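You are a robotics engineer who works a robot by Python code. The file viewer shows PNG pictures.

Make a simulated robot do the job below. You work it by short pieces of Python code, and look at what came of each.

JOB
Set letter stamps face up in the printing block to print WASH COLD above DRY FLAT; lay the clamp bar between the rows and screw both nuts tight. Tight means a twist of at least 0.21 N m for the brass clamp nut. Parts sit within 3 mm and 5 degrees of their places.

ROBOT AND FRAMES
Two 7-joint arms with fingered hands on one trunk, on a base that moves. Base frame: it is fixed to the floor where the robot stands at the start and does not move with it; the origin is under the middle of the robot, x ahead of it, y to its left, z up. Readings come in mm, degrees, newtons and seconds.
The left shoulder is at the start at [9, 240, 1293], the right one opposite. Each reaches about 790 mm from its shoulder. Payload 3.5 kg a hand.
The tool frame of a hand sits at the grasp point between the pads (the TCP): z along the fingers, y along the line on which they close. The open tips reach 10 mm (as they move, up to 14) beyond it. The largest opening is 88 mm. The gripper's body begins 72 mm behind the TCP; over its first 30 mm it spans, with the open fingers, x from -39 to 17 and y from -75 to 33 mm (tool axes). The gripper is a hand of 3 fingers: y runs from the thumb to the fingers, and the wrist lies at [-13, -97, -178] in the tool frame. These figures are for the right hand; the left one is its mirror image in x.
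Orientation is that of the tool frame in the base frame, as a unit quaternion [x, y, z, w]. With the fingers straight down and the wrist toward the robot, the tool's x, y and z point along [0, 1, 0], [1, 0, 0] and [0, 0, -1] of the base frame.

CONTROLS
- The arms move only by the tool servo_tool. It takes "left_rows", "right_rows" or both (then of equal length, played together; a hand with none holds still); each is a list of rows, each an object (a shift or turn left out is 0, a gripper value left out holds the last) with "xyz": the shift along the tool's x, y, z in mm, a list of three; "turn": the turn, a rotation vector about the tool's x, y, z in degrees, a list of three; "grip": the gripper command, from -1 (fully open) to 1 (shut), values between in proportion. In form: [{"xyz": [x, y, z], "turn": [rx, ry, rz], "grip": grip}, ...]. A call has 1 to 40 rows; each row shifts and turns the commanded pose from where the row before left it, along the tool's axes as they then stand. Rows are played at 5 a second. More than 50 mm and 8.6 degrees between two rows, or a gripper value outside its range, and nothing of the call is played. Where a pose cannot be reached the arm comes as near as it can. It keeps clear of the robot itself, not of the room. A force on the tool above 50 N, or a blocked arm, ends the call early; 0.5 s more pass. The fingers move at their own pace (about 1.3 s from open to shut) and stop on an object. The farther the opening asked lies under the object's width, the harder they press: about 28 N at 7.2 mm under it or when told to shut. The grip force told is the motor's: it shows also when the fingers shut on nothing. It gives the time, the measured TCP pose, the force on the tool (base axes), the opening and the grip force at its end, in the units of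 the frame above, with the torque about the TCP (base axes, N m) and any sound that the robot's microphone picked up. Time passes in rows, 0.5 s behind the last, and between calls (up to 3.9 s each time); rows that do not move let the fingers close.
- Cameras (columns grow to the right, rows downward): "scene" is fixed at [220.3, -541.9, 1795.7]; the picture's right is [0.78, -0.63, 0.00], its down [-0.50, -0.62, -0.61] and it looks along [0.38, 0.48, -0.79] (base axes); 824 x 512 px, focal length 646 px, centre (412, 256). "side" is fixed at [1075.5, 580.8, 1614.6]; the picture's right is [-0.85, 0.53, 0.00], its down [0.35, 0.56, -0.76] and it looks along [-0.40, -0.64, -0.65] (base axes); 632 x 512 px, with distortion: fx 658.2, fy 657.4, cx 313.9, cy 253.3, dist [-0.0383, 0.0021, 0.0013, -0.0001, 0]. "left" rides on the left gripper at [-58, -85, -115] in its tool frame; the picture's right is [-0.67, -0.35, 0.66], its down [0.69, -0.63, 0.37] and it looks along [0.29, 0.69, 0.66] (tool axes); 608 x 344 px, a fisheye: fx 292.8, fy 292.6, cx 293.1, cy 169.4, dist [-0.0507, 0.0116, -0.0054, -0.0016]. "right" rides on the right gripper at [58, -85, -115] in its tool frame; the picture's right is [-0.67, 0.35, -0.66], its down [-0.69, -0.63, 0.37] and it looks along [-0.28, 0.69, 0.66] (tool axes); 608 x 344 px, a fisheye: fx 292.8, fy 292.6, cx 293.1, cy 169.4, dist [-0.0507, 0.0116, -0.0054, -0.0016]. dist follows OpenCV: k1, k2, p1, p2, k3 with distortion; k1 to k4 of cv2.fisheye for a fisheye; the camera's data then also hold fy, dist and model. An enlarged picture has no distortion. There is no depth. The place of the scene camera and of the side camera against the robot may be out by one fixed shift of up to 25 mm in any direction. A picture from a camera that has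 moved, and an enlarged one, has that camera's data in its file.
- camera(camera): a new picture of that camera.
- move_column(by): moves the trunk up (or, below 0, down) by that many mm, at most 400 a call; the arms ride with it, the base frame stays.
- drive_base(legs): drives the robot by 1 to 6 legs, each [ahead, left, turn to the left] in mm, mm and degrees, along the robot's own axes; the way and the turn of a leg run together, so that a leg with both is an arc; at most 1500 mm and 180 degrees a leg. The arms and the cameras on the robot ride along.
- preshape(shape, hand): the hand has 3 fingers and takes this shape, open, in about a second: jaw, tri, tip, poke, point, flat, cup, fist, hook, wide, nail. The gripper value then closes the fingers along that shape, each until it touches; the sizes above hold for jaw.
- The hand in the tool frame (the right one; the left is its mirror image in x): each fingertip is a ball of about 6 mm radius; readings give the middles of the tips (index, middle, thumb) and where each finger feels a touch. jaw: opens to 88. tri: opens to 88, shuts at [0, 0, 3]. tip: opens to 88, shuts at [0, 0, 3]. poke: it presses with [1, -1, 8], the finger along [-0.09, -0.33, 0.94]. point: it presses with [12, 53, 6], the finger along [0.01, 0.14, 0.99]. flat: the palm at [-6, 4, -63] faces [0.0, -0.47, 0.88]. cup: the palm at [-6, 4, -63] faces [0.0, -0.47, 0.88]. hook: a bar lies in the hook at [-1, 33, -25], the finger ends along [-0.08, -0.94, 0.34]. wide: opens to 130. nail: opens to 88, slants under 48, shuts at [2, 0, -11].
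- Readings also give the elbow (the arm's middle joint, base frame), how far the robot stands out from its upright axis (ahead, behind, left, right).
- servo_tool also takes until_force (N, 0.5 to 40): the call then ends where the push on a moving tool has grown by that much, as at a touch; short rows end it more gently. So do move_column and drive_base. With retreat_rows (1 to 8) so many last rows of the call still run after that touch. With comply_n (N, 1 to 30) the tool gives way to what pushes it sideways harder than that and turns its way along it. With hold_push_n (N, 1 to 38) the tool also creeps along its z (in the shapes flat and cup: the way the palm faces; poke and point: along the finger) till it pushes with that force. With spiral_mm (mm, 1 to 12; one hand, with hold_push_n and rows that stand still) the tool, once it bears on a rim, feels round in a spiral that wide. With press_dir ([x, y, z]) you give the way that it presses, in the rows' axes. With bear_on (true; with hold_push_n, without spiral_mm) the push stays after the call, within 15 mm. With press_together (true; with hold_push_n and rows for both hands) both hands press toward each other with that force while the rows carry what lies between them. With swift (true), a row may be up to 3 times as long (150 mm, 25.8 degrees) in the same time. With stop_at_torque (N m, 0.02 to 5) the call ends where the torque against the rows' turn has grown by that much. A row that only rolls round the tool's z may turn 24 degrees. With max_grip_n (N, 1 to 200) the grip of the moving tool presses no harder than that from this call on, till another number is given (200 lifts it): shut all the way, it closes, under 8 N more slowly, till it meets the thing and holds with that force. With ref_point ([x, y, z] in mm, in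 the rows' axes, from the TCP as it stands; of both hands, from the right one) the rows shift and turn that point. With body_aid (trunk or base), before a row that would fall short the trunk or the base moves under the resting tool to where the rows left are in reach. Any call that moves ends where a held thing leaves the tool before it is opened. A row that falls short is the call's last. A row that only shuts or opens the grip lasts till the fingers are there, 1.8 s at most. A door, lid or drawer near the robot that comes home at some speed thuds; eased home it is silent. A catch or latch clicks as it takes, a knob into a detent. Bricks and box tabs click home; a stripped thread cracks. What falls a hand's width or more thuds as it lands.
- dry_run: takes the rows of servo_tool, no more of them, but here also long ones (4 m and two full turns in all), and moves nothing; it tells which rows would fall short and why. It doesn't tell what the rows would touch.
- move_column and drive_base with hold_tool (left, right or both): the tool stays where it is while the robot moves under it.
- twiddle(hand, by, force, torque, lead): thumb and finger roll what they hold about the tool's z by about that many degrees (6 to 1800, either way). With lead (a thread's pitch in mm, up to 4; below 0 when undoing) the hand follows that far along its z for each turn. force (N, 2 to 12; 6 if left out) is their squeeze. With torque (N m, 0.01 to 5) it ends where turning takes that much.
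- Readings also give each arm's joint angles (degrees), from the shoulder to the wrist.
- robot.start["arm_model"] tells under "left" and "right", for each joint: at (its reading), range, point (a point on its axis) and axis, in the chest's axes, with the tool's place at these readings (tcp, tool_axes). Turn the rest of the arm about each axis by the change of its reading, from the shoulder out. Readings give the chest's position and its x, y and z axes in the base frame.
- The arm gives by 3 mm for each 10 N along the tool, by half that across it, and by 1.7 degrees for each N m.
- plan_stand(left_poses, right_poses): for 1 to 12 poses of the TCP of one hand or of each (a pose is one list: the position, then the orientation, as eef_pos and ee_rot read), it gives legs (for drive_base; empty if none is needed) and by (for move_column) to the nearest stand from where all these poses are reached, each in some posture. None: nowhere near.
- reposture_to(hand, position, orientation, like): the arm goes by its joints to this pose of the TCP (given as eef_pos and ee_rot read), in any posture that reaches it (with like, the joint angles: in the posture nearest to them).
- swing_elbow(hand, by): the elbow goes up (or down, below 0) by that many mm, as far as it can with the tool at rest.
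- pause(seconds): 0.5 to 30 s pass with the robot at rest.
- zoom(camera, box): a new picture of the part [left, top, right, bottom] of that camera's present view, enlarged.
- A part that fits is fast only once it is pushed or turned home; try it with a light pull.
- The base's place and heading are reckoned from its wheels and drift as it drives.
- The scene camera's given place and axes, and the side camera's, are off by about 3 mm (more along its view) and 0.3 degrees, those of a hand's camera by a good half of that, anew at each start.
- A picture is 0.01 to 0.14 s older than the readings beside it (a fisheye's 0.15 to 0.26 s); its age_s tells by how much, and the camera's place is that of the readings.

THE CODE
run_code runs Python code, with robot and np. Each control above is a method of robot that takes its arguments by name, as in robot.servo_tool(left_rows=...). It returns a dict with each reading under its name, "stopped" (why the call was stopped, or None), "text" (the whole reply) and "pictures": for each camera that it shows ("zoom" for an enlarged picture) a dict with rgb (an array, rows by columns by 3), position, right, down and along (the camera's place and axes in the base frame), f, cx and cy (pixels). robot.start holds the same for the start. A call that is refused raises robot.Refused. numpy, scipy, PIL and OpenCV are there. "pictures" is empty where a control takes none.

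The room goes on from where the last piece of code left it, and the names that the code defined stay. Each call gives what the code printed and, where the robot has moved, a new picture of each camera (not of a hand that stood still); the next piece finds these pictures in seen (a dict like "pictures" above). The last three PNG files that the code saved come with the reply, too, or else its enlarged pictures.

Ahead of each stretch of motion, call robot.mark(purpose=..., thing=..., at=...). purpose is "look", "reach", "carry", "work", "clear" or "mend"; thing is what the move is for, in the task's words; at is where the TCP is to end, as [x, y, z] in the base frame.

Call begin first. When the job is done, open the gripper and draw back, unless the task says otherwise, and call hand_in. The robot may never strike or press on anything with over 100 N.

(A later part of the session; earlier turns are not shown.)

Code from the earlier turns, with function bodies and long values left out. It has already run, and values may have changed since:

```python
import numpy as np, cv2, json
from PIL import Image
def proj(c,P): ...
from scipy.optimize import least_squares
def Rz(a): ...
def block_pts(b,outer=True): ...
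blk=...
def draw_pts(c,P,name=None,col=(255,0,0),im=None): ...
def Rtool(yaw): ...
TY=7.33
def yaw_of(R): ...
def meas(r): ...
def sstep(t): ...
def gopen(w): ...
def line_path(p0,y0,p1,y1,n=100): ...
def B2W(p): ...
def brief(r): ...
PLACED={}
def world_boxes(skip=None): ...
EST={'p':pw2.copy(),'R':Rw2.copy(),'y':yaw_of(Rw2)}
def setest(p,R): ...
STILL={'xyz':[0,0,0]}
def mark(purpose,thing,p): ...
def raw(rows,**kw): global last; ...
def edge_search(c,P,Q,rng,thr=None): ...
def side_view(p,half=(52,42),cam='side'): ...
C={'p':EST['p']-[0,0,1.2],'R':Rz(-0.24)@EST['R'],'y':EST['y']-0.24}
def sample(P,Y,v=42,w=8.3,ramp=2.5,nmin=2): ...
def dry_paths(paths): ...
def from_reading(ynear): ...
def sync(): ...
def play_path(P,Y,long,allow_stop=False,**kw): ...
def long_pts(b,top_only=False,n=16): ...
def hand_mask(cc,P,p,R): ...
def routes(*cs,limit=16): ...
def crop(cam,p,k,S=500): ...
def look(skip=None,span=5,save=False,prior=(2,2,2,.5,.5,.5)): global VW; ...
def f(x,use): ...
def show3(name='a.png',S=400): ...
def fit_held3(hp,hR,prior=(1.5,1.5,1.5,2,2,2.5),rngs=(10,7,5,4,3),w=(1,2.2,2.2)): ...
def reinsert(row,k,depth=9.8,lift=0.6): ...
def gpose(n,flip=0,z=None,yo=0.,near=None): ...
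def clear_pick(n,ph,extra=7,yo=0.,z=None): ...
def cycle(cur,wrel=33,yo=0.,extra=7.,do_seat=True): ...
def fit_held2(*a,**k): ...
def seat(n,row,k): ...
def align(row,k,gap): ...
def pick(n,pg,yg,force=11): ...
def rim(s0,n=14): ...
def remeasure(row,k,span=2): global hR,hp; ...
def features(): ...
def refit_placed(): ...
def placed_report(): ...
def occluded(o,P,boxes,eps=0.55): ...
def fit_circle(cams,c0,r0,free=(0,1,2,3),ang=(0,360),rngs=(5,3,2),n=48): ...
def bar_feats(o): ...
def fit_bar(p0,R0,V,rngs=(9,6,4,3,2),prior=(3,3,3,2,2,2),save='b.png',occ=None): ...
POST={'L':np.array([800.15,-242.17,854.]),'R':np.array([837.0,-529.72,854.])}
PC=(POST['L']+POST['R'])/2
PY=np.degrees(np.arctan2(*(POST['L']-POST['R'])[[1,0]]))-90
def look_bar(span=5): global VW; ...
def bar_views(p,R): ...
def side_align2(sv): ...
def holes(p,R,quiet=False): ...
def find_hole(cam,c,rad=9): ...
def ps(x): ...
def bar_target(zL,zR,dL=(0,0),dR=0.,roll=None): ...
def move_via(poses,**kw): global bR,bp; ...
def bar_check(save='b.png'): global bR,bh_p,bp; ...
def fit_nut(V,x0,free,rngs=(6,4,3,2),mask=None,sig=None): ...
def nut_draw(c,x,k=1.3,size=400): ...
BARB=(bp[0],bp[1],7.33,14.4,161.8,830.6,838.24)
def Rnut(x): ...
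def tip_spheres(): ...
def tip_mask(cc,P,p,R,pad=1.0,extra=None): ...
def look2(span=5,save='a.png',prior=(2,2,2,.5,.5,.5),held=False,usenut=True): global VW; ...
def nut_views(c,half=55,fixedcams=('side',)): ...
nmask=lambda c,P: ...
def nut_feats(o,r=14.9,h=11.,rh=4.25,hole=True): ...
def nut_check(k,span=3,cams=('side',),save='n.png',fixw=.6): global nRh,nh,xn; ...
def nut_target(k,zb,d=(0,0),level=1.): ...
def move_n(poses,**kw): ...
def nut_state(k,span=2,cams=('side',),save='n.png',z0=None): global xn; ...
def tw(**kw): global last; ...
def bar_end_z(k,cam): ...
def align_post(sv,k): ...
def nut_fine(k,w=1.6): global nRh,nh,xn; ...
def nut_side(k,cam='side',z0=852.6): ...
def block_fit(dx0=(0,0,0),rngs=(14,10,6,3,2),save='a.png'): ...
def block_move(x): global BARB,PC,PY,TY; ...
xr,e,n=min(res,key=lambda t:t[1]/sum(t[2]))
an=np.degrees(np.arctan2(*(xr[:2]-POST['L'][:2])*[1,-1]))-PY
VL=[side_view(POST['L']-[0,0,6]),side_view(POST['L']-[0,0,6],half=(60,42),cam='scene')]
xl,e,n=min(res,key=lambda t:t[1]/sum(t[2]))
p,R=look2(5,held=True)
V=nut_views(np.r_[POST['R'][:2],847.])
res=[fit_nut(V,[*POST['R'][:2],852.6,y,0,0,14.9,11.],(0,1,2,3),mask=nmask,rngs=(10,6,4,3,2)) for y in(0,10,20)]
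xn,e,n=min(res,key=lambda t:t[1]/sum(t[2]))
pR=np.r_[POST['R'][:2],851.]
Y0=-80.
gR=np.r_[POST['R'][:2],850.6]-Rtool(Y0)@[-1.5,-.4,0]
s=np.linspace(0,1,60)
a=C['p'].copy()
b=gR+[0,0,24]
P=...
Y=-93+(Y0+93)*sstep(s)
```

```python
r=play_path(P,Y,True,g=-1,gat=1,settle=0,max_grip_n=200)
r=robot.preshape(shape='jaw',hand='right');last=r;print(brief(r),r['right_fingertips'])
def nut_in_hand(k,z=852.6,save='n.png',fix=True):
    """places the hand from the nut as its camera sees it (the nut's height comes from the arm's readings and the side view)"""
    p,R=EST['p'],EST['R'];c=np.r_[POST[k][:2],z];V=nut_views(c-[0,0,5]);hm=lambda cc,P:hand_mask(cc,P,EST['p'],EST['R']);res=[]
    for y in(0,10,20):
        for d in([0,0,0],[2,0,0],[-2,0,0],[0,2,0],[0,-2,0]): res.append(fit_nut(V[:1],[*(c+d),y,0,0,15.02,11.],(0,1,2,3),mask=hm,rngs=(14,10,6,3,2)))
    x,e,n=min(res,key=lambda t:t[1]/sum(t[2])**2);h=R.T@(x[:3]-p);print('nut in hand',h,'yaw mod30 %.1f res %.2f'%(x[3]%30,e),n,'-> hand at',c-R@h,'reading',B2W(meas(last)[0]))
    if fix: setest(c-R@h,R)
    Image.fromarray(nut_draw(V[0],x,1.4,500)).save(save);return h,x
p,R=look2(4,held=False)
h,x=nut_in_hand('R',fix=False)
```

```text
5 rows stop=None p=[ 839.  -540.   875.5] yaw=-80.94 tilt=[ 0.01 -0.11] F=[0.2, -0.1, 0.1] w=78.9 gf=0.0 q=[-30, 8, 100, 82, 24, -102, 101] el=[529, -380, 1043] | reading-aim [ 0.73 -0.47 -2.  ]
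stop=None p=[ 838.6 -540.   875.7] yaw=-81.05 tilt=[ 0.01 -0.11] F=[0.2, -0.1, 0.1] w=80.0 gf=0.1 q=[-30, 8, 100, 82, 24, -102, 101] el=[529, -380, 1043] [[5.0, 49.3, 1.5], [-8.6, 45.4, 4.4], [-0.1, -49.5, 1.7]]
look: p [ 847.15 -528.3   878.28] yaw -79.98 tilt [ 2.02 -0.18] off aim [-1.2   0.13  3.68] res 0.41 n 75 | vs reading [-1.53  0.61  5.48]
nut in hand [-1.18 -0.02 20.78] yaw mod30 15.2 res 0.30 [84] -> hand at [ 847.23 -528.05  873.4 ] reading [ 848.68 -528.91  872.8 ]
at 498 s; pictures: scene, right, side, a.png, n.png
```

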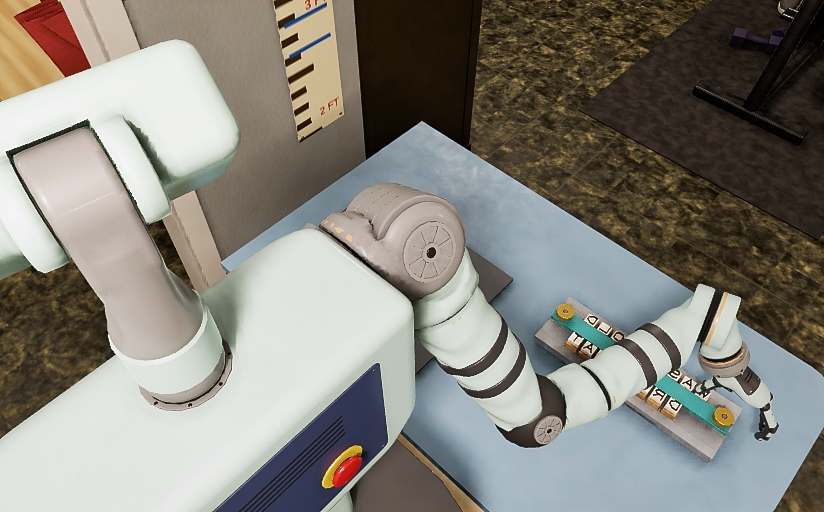

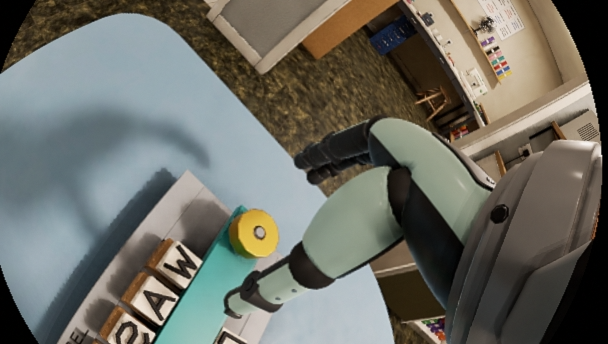

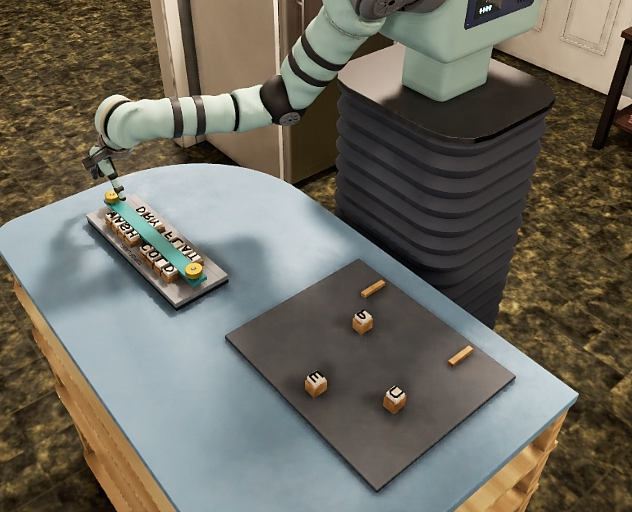

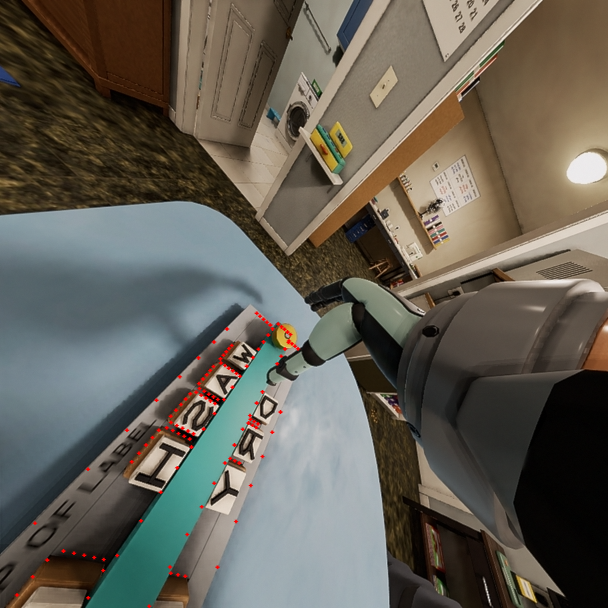

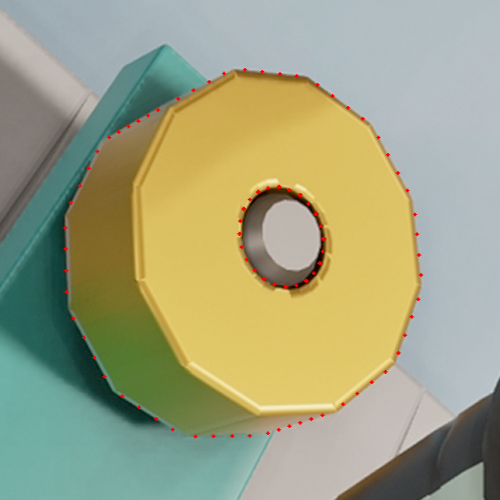

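```python
setest(np.r_[POST['R'][:2],852.6]-Rtool(Y0)@h,Rtool(Y0));sync()
P,Y=line_path(EST['p'],Y0,gR,Y0,50)
r=play_path(P,Y,True,g=gopen(40),gat=0,settle=2,until_force=4);print(r['right_fingertips'],r.get('right_mean force'))
h,x=nut_in_hand('R')
```

```text
5 rows stop=None p=[ 838.  -539.5  853.1] yaw=-81.05 tilt=[ 0.01 -0.11] F=[-0.6, 0.4, 0.3] w=39.5 gf=0.1 q=[-30, 8, 98, 78, 22, -96, 102] el=[532, -376, 1046] | reading-aim [-0.28  0.01 -0.4 ]
[[5.0, 25.2, 4.0], [-7.8, 25.6, 2.6], [-0.3, -26.0, 2.0]] [0.02, 0.09, -0.02]
nut in hand [-1.68 -0.1  -2.58] yaw mod30 16.6 res 0.19 [61] -> hand at [ 848.47 -528.1   850.02] reading [ 848.07 -528.42  850.2 ]
at 502 s; pictures: scene, right, side, n.png
```

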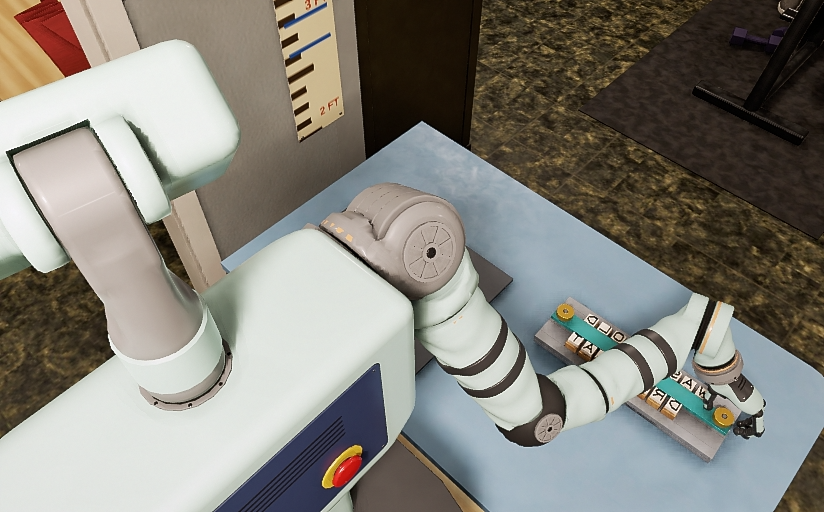

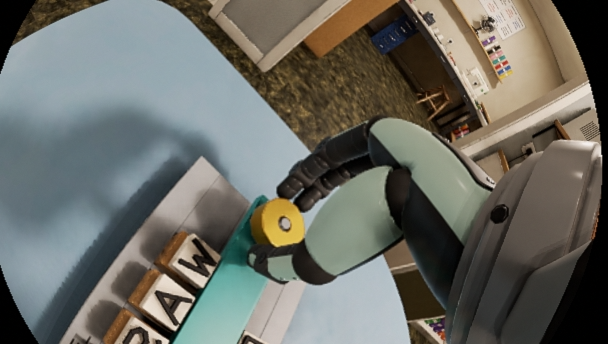

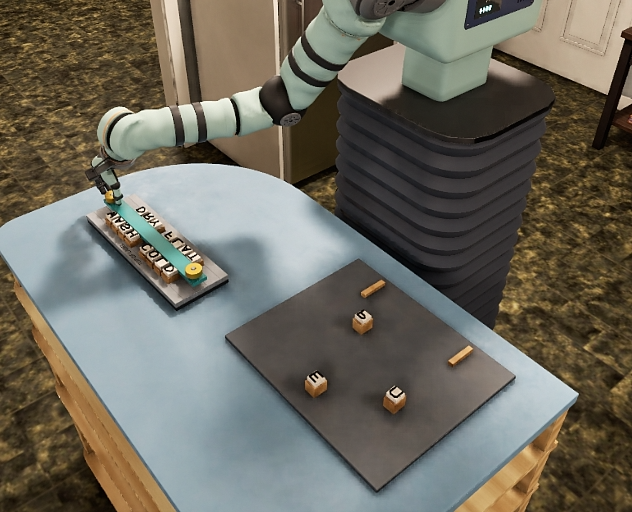

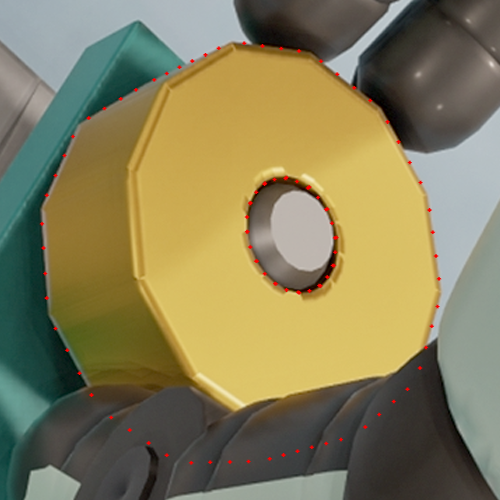

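```python
mark('work','right brass clamp nut',gR)
def tq(r): return 'Tz %.3f T %s Fm %s tips %s touch %s'%(r['right_torque'][2],r['right_torque'],r.get('right_mean force'),r['right_fingertips'],r.get('right_touch'))
r=raw([{'xyz':[0,0,0],'turn':[0,0,0],'grip':1},dict(STILL),dict(STILL),dict(STILL)],max_grip_n=24);print(tq(r))
h,x=nut_in_hand('R');yaw0=x[3]%30
```

```text
stop=None p=[ 838.1 -539.1  852.7] yaw=-80.94 tilt=[ 0.01 -0.11] F=[0.7, 1.6, -1.2] w=22.2 gf=17.1 q=[-30, 8, 98, 78, 22, -96, 102] el=[532, -376, 1046]
    {'right_mean force': [0.32, 0.39, 0.02], 'right_touch': [[3.8, 13.8, 3.0], [-8.8, 14.3, 2.7], [0.7, -15.5, 1.9]]}
Tz 0.050 T [0.0, 0.0, 0.05] Fm [0.32, 0.39, 0.02] tips [[5.0, 17.2, 3.2], [-9.9, 16.9, 2.9], [0.2, -18.0, 1.9]] touch [[3.8, 13.8, 3.0], [-8.8, 14.3, 2.7], [0.7, -15.5, 1.9]]
nut in hand [-2.01  0.43 -2.61] yaw mod30 16.4 res 0.18 [57] -> hand at [ 848.71 -527.53  849.99] reading [ 848.16 -528.02  849.8 ]
at 504 s; pictures: scene, right, side, n.png
```

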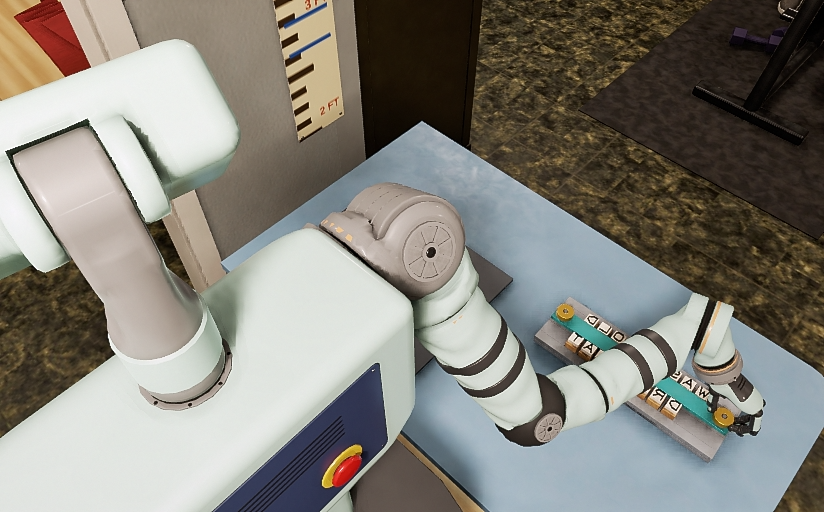

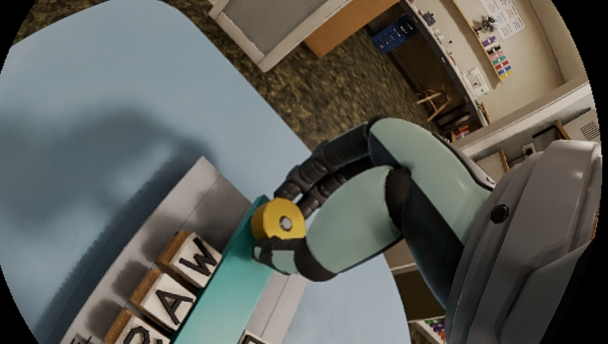

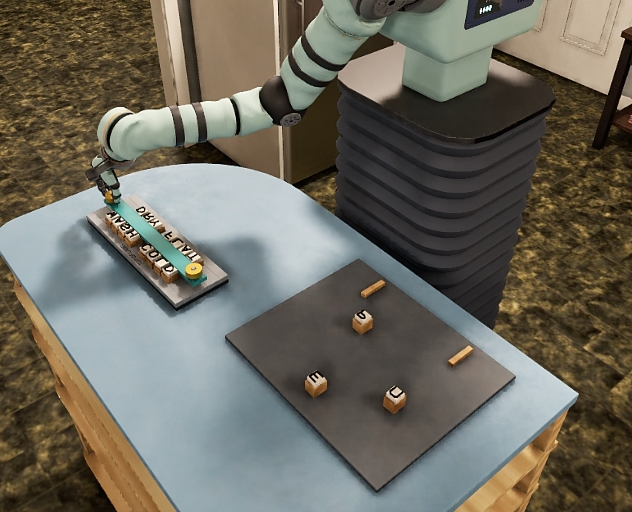

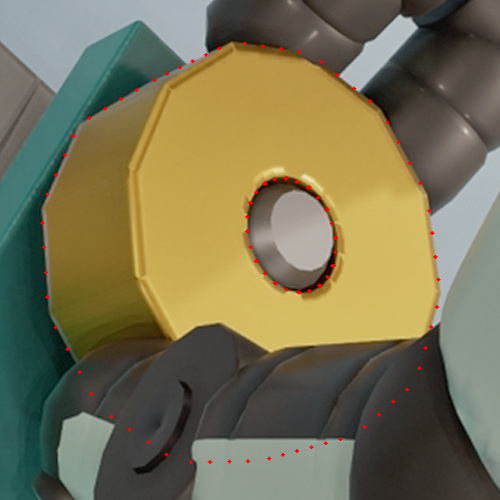

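```python
def wrench(deg,step,stop,k,ref=None,shift=(0,0,0)):
    n=int(round(deg/step));ref=[float(h[0]),float(h[1]),0.] if ref is None else ref;y0=yaw_of(meas(last)[1])
    rows=[{'xyz':[float(v)/n for v in shift],'turn':[0,0,float(step)]} for _ in range(n)]+[dict(STILL),dict(STILL)]
    kw=dict(stop_at_torque=stop) if stop else {}
    r=raw(rows,ref_point=ref,**kw);print(tq(r));dy=(yaw_of(meas(r)[1])-y0+180)%360-180
    c=EST['p']+EST['R']@ref;y=EST['y']+dy;setest(c-Rtool(y)@ref,Rtool(y));sync();print('turned %.1f'%dy);return r
r=wrench(16,2,0.27,'R')
h,x=nut_in_hand('R');a=nut_side('R');b=nut_side('L')
```

```text
stop=None p=[ 839.6 -539.4  853. ] yaw=-96.77 tilt=[ 0.45 -0.14] F=[2.5, 3.3, 0.9] w=20.7 gf=23.9 q=[-26, 14, 104, 72, 18, -105, 115] el=[561, -354, 1043]
    {'right_mean force': [2.91, 3.2, 0.84], 'right_touch': [[3.5, 13.2, 2.7], [-7.6, 14.5, 2.9], [-0.5, -15.1, 1.8]]}
Tz 0.210 T [0.03, 0.03, 0.21] Fm [2.91, 3.2, 0.84] tips [[4.8, 15.8, 3.6], [-8.8, 16.7, 4.1], [-0.6, -19.3, 1.8]] touch [[3.5, 13.2, 2.7], [-7.6, 14.5, 2.9], [-0.5, -15.1, 1.8]]
turned -15.8
nut in hand [-3.06 -0.33 -2.81] yaw mod30 11.4 res 0.23 [55] -> hand at [ 849.81 -528.94  849.79] reading [ 849.67 -528.3   850.1 ]
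R side top z 852.77 yaw mod30 13.5 res 0.34 [40]
L side top z 852.74 yaw mod30 6.2 res 0.31 [84]
at 507 s; pictures: scene, right, side, n.png
```

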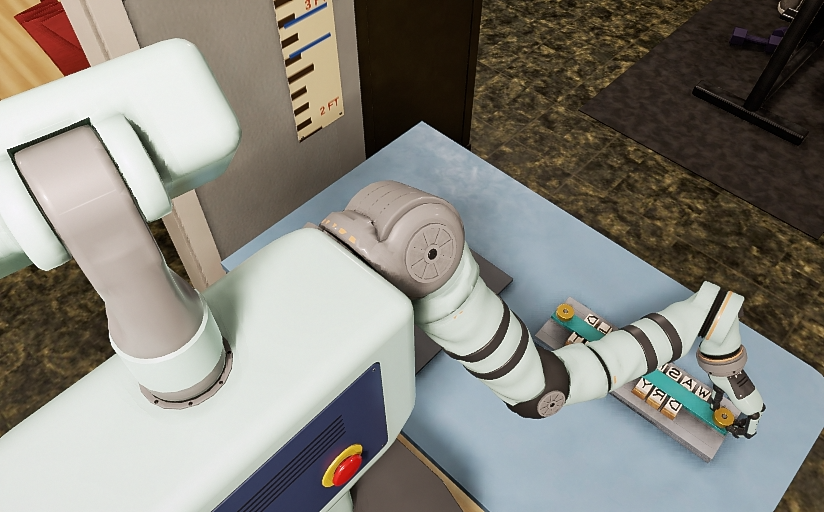

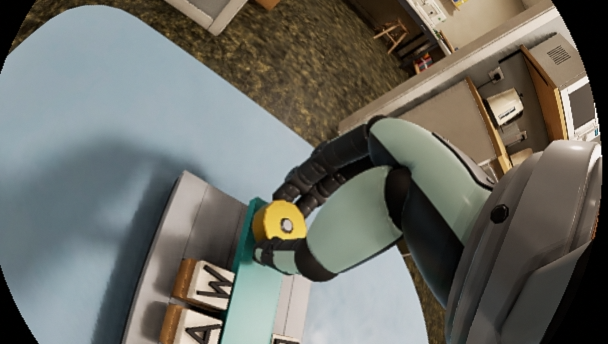

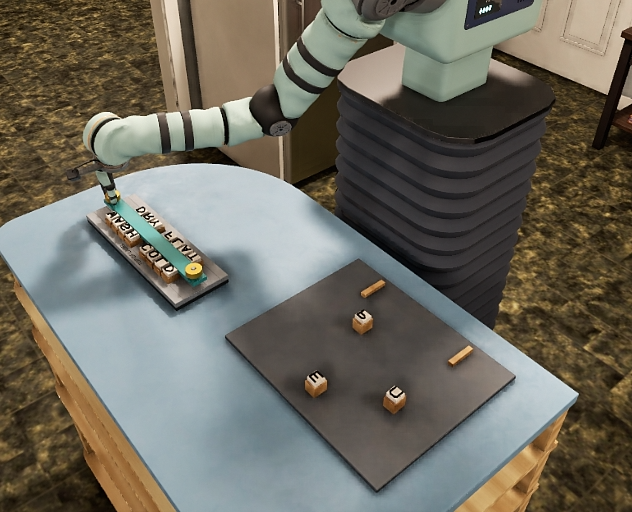

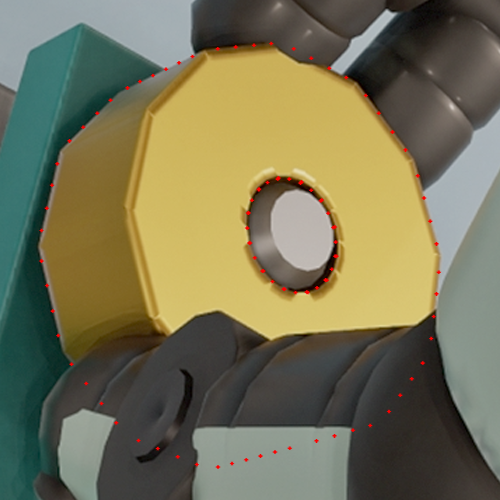

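```python
def wrench(deg,step,stop,k,ref=None,shift=(0,0,0),**kw):
    n=int(round(deg/step));ref=[float(h[0]),float(h[1]),0.] if ref is None else ref;y0=yaw_of(meas(last)[1])
    rows=[{'xyz':[float(v)/n for v in shift],'turn':[0,0,float(step)]} for _ in range(n)]+[dict(STILL),dict(STILL)]
    if stop: kw['stop_at_torque']=stop
    r=raw(rows,ref_point=ref,**kw);print(tq(r));dy=(yaw_of(meas(r)[1])-y0+180)%360-180
    c=EST['p']+EST['R']@ref;y=EST['y']+dy;setest(c-Rtool(y)@ref,Rtool(y));sync();print('turned %.1f'%dy);return r
r=wrench(16,2,0.11,'R',shift=(0,-.7,0),max_grip_n=28)
h,x=nut_in_hand('R');b=nut_side('L')
```

```text
stop=stopped in row 6 (right hand): the held thing left the tool; the commanded pose is now the measured one p=[ 835.3 -546.6  852.9] yaw=-105.29 tilt=[-0.14 -0.21] F=[-0.2, -7.2, -1.2] w=6.5 gf=27.6 q=[-24, 18, 108, 66, 15, -110, 122] el=[582, -348, 1047]
    {'right_touch': [None, [-9.0, 4.5, 1.8], None], 'stopped in row 6 (right hand)': 'the held thing left the tool; the commanded pose is now the measured one'}
Tz 0.070 T [-0.02, 0.0, 0.07] Fm None tips [[5.3, 5.4, 1.6], [-10.5, 6.9, 2.5], [10.9, 8.3, -6.1]] touch [None, [-9.0, 4.5, 1.8], None]
turned -8.5
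nut in hand [  7.27  -7.26 -17.4 ] yaw mod30 16.0 res 0.50 [23] -> hand at [ 837.96 -533.53  835.2 ] reading [ 845.49 -535.57  850.  ]
L side top z 848.34 yaw mod30 28.5 res 0.41 [84]
at 509 s; pictures: scene, right, side, n.png
```

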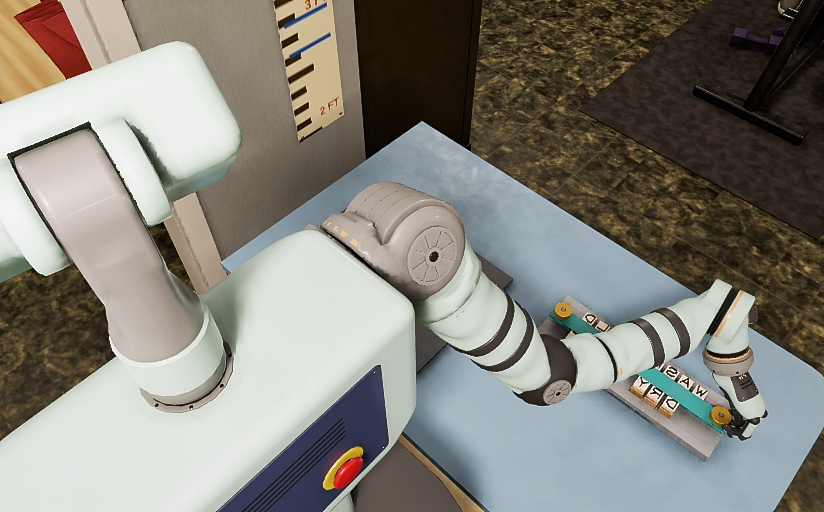

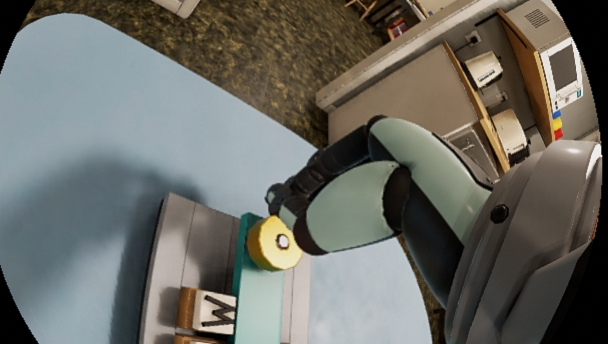

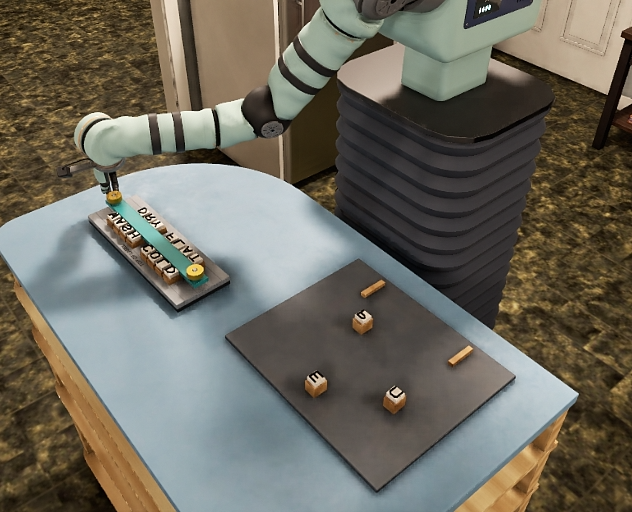

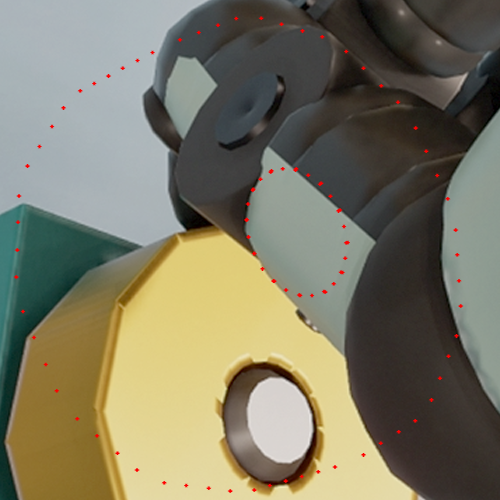

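```python
def nuts_fit(guess,z=(852.6,852.6),span=8):
    out={}
    for k,zz in zip('LR',z):
        c=np.r_[POST[k][:2]+guess[k],zz];V=[side_view(c-[0,0,6]),side_view(c-[0,0,6],half=(60,42),cam='scene')]
        # start from the brass blob in the side view
        v=V[0];im=v['rgb'].astype(float);m=(im[...,0]-im[...,2]>70)&(im[...,1]-im[...,2]>55)&(im[...,1]>.78*im[...,0]);uv0=proj(v,c-[0,0,5.5]);yy,xx=np.nonzero(m);d=np.hypot(xx-uv0[0],yy-uv0[1])<90;u=np.array([xx[d].mean(),yy[d].mean()])
        s=least_squares(lambda q:proj(v,np.r_[q,zz-5.5])-u,c[:2]).x
        res=[fit_nut(V,[*s,zz,y,0,0,14.9,11.],(0,1,2,3),rngs=(10,6,4,3,2),sig=[5,5,.6,20,1,1,1,1]) for y in(0,10,20)];x,e,n=min(res,key=lambda t:t[1]/sum(t[2]));print(k,x[:4],'res %.2f'%e,n);out[k]=(x,V)
    Image.fromarray(np.vstack([np.hstack([nut_draw(v,out[k][0],3.4,400) for v in out[k][1]]) for k in 'LR'])).save('n.png')
    return out['L'][0],out['R'][0]
xl,xr=nuts_fit({'L':np.array([-3,5.]),'R':np.array([-4,5.])})
print('spacing',np.linalg.norm(xl[:2]-xr[:2]),'moved',xl[:2]-POST['L'][:2],xr[:2]-POST['R'][:2])
A=side_view(np.array([820,-390,830.]),half=(85,68));Image.fromarray(A['rgb']).save('a.png')
```

```text
L [ 798.78 -237.41  852.48    5.79] res 0.32 [84, 83]
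R [ 844.97 -523.53  853.16    5.29] res 0.33 [81, 79]
spacing 289.8230570539139 moved [-0.88  4.56] [-1.83  4.77]
at 509 s; pictures: n.png, a.png
```

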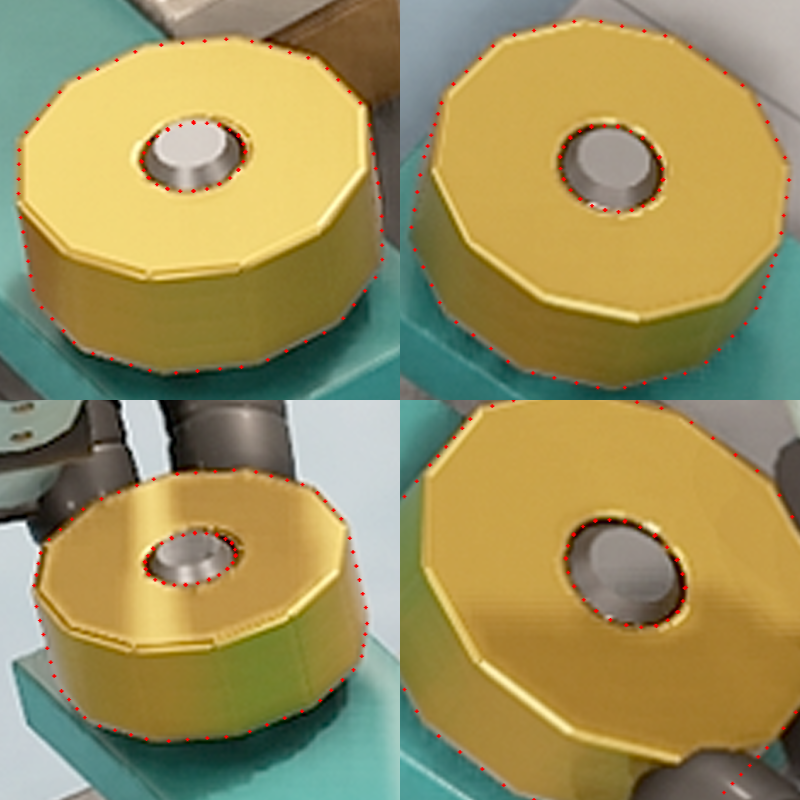

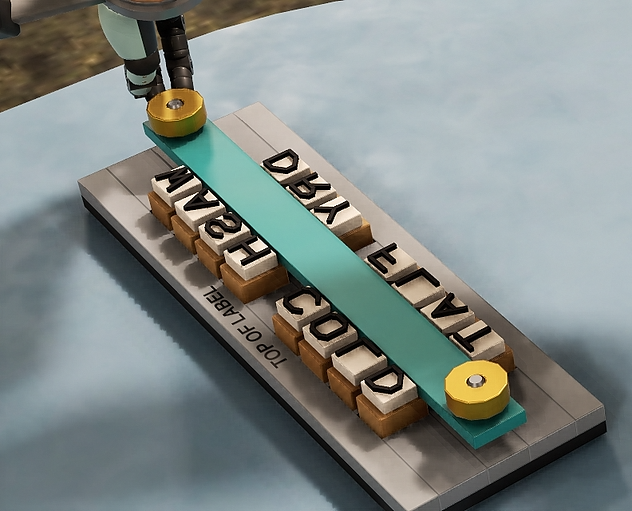

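```python
def block_from_nuts(xl,xr):
    an=np.degrees(np.arctan2(*(xr[:2]-xl[:2])*[1,-1]))-np.degrees(np.arctan2(*(POST['R'][:2]-POST['L'][:2])*[1,-1]));d=(xl[:2]+xr[:2])/2-(POST['L'][:2]+POST['R'][:2])/2
    return np.r_[d,an]
d=block_from_nuts(xl,xr);print(d);xb=block_fit(d,rngs=(6,4,3,2));block_move((d+xb)/2);print(POST,blk[:3])
from_reading(-104.);sync();print(EST['p'],EST['y'])
Y0=9.;gR=np.r_[POST['R'][:2],850.8]
s=np.linspace(0,1,200);a=C['p'].copy();b=gR+[0,0,25];u=sstep(np.clip((s-.15)/.85,0,1))
P=np.c_[a[0]+(b[0]-a[0])*u,a[1]-1.5*np.clip(s/.03,0,1)*(1-u)+(b[1]-a[1])*u,a[2]+(b[2]-a[2])*np.sin(np.pi/2*np.clip(s/.3,0,1))];Y=C['y']+(Y0-C['y'])*np.clip((s-.08)/.92,0,1)
Ps,Ys=sample(P,Y);print(np.c_[Ps,Ys]);print(dry_paths([(P,Y),line_path(gR,Y0,gR,Y0-40)]))
```

```text
[-1.36  4.67 -0.18]
block shift [-1.5   4.7  -0.16] res 0.48 [34, 10, 25, 16] posts [ 798.57 -237.2   854.  ] [ 844.89 -523.67  854.  ]
{'L': array([ 798.66, -237.22,  854.  ]), 'R': array([ 844.94, -523.69,  854.  ])} [ 821.75 -380.37    9.21]
[ 845.49 -535.57  850.  ] -104.31366816974746
[[ 845.49 -537.07  857.73 -104.31]
 [ 845.49 -537.07  864.54 -100.08]
 [ 845.49 -537.02  870.76  -92.17]
 [ 845.47 -536.62  874.65  -84.27]
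 [ 845.44 -535.87  875.8   -76.36]
 [ 845.4  -534.82  875.8   -68.46]
 [ 845.35 -533.56  875.8   -60.56]
 [ 845.29 -532.14  875.8   -52.65]
 [ 845.23 -530.65  875.8   -44.75]
 [ 845.17 -529.14  875.8   -36.84]
 [ 845.11 -527.68  875.8   -28.94]
 [ 845.05 -526.36  875.8   -21.04]
 [ 845.01 -525.23  875.8   -13.13]
 [ 844.97 -524.36  875.8    -5.23]
 [ 844.95 -523.83  875.8     2.68]
 [ 844.94 -523.7   875.8     7.42]
 [ 844.94 -523.69  875.8     9.  ]]
(2, 'every row is in reach')
at 509 s; pictures: scene, side, a.png
```

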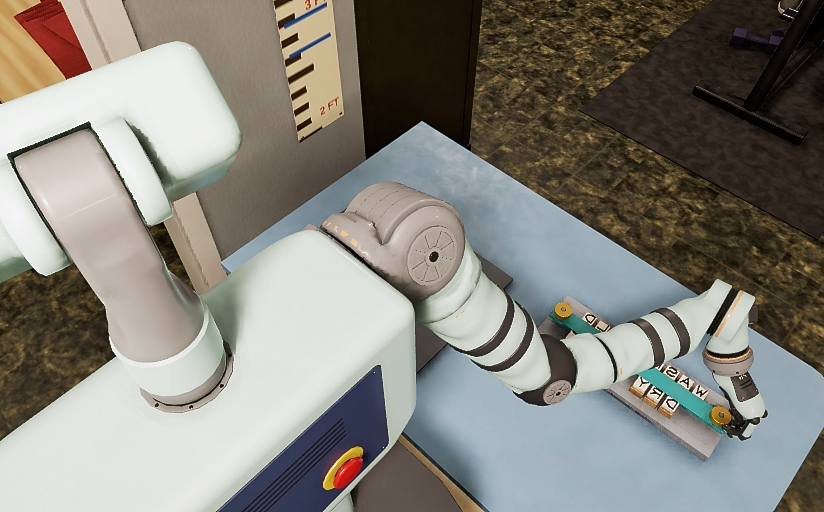

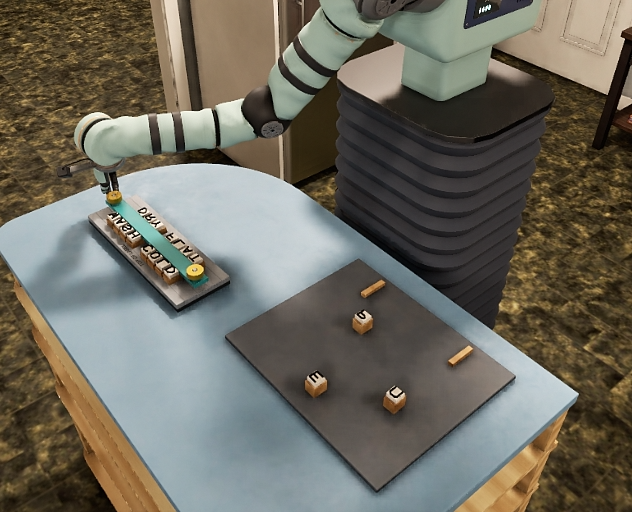

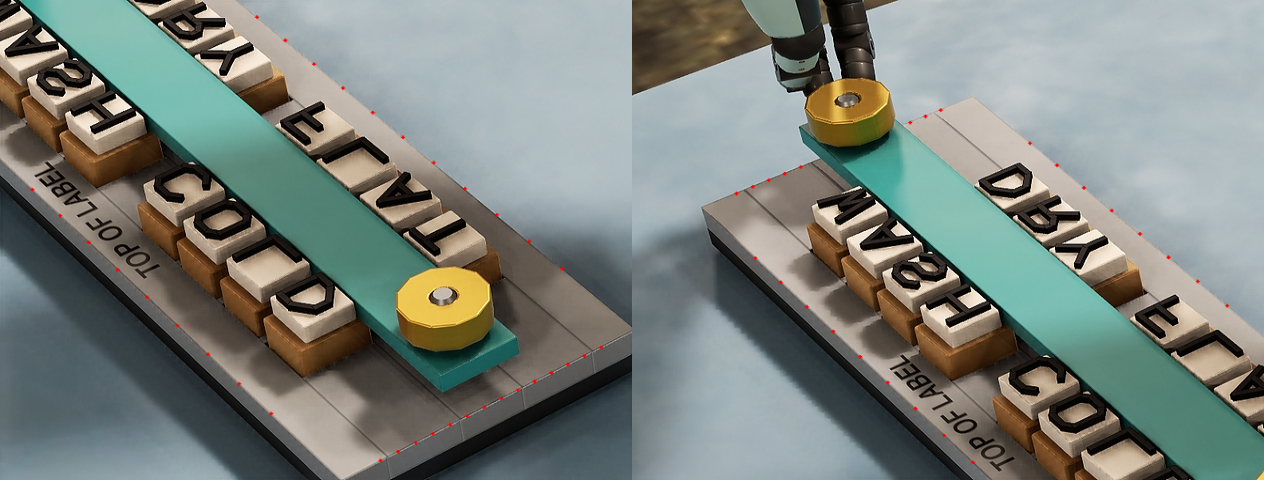

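```python
mark('mend','right brass clamp nut',gR)
r=play_path(P,Y,True,g=-1,gat=2,settle=0,allow_stop=True)
if not r['stopped']:
    r=robot.preshape(shape='tip',hand='right');last=r;print(brief(r),r['right_fingertips'])
    p,R=look2(5);h,x=nut_in_hand('R',fix=False)
    a=nut_side('R');b=nut_side('L')
```

```text
17 rows stop=None p=[ 836.6 -532.8  880.2] yaw=8.03 tilt=[0. 0.] F=[0.3, -0.9, 0.2] w=81.7 gf=0.0 q=[-57, 0, 76, 76, 87, -52, -13] el=[477, -482, 1131] | reading-aim [1.61 1.94 1.5 ]
stop=None p=[ 836.6 -532.9  880.2] yaw=8.03 tilt=[0. 0.] F=[-0.5, 0.0, 0.7] w=82.2 gf=0.1 q=[-57, 0, 76, 76, 87, -52, -13] el=[477, -482, 1131] [[1.2, 48.3, 2.4], [-6.8, -2.9, -34.6], [0.1, -49.9, 1.5]]
look: p [ 846.53 -522.02  879.4 ] yaw 9.12 tilt [-1.11 -0.09] off aim [1.58 1.67 3.6 ] res 0.37 n 234 | vs reading [-0.03 -0.17  2.1 ]
nut in hand [-1.53 -1.03 23.99] yaw mod30 5.1 res 0.19 [83] -> hand at [ 846.19 -521.98  876.57] reading [ 846.56 -521.85  877.3 ]
R side top z 852.74 yaw mod30 4.2 res 0.33 [84]
L side top z 852.90 yaw mod30 8.6 res 0.33 [84]
at 514 s; pictures: scene, right, side, a.png, n.png
```

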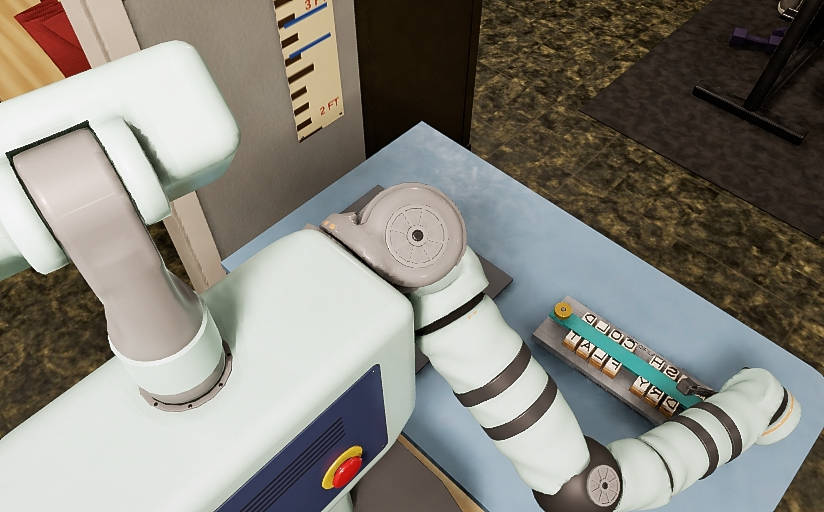

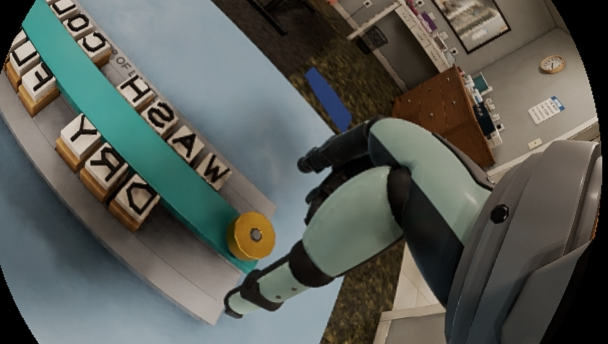

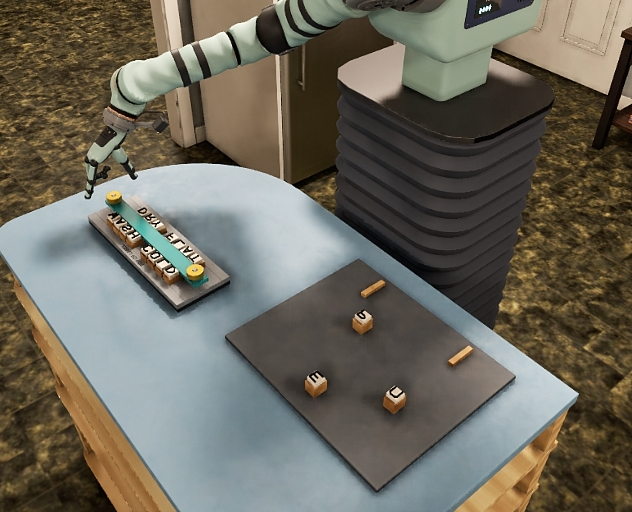

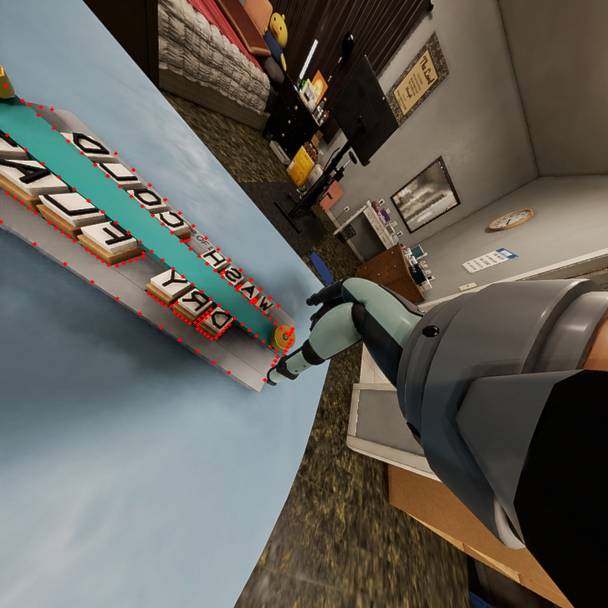

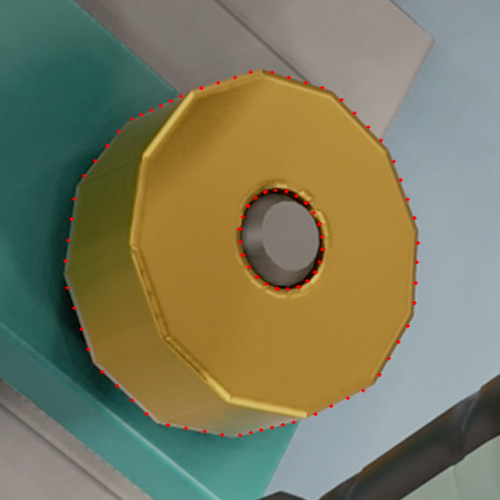

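```python
setest(np.r_[POST['R'][:2],852.65]-Rtool(9.)@h+[0,0,.3],Rtool(9.));sync()
Y0=8.6;gR=np.r_[POST['R'][:2],852.65]-Rtool(Y0)@[0.2,-.6,-2.3]
P,Y=line_path(EST['p'],9.,gR,Y0,50)
r=play_path(P,Y,True,g=gopen(38),gat=0,settle=2,until_force=4,max_grip_n=26);print(r['right_fingertips'],r.get('right_mean force'))
h,x=nut_in_hand('R')
```

```text
5 rows stop=None p=[ 837.  -534.7  852.7] yaw=7.54 tilt=[-0.09  0.08] F=[-0.2, 0.1, -0.1] w=38.0 gf=0.1 q=[-54, 1, 76, 71, 87, -49, -18] el=[482, -472, 1118] | reading-aim [ 1.42  0.15 -0.55]
[[-0.2, 25.1, 2.9], [-7.0, -3.0, -40.2], [-0.2, -26.5, 2.7]] [-0.12, -0.45, -0.03]
nut in hand [-0.46 -2.26 -3.94] yaw mod30 4.9 res 0.20 [62] -> hand at [ 847.11 -522.89  848.66] reading [ 846.99 -523.64  849.8 ]
at 516 s; pictures: scene, right, side, n.png
```

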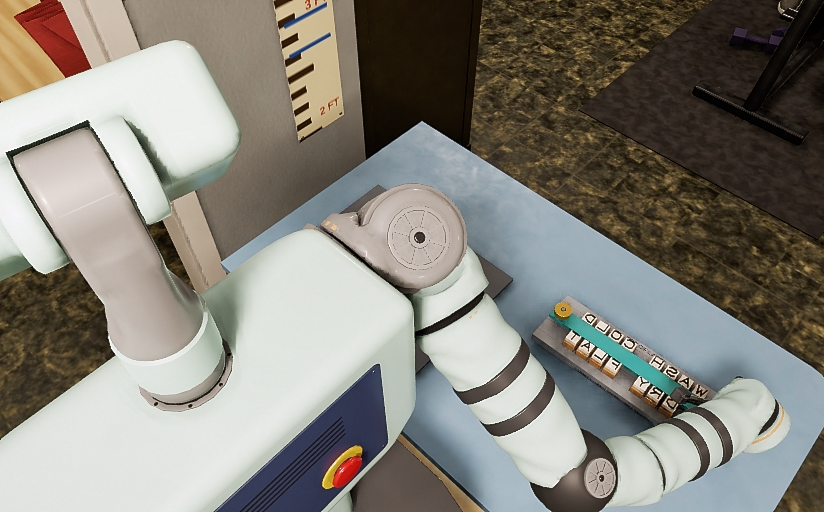

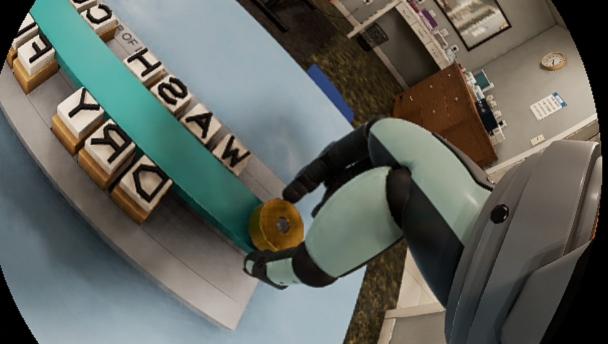

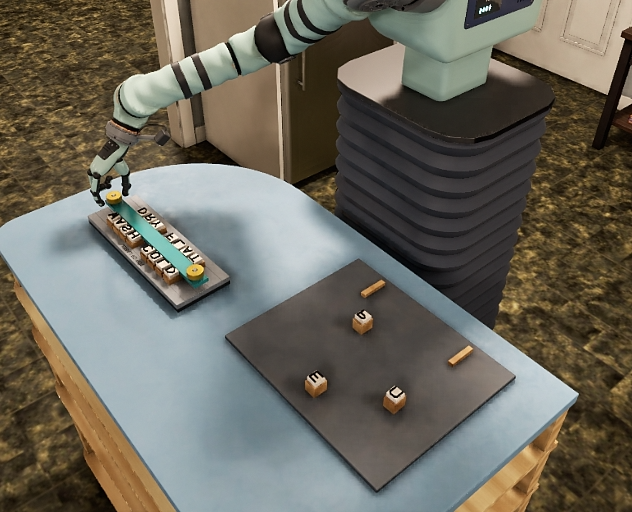

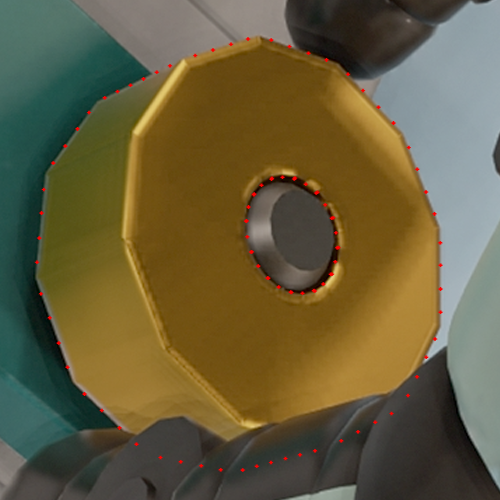

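```python
mark('work','right brass clamp nut',gR)
rows=[{'xyz':[-.7,-1.3,-1.0],'turn':[0,0,0],'grip':gopen(34)},{'xyz':[0,0,0],'turn':[0,0,0],'grip':1}]+[dict(STILL) for _ in range(5)]
r=raw(rows,max_grip_n=26);print(tq(r));EST['p']=EST['p']+EST['R']@[-.7,-1.3,-1.0]
h,x=nut_in_hand('R');print('hand yaw minus flat',(EST['y']-x[3]+15)%30-15)
```

```text
stop=None p=[ 836.4 -534.4  852. ] yaw=7.54 tilt=[-0.09  0.08] F=[-0.3, 0.3, -0.1] w=23.1 gf=26.4 q=[-54, 1, 76, 71, 87, -49, -18] el=[483, -473, 1120]
    {'right_mean force': [-0.72, -0.06, -0.04], 'right_touch': [[-0.3, 13.6, 2.8], None, [-0.1, -14.5, 1.8]]}
Tz 0.020 T [0.03, 0.01, 0.02] Fm [-0.72, -0.06, -0.04] tips [[0.5, 17.0, 3.6], [-6.6, -3.2, -46.8], [0.3, -18.7, 2.4]] touch [[-0.3, 13.6, 2.8], None, [-0.1, -14.5, 1.8]]
nut in hand [ 0.06 -0.46 -3.55] yaw mod30 4.8 res 0.23 [60] -> hand at [ 845.41 -523.68  849.05] reading [ 846.38 -523.35  849.1 ]
hand yaw minus flat 3.753836306193712
at 518 s; pictures: scene, right, side, n.png
```

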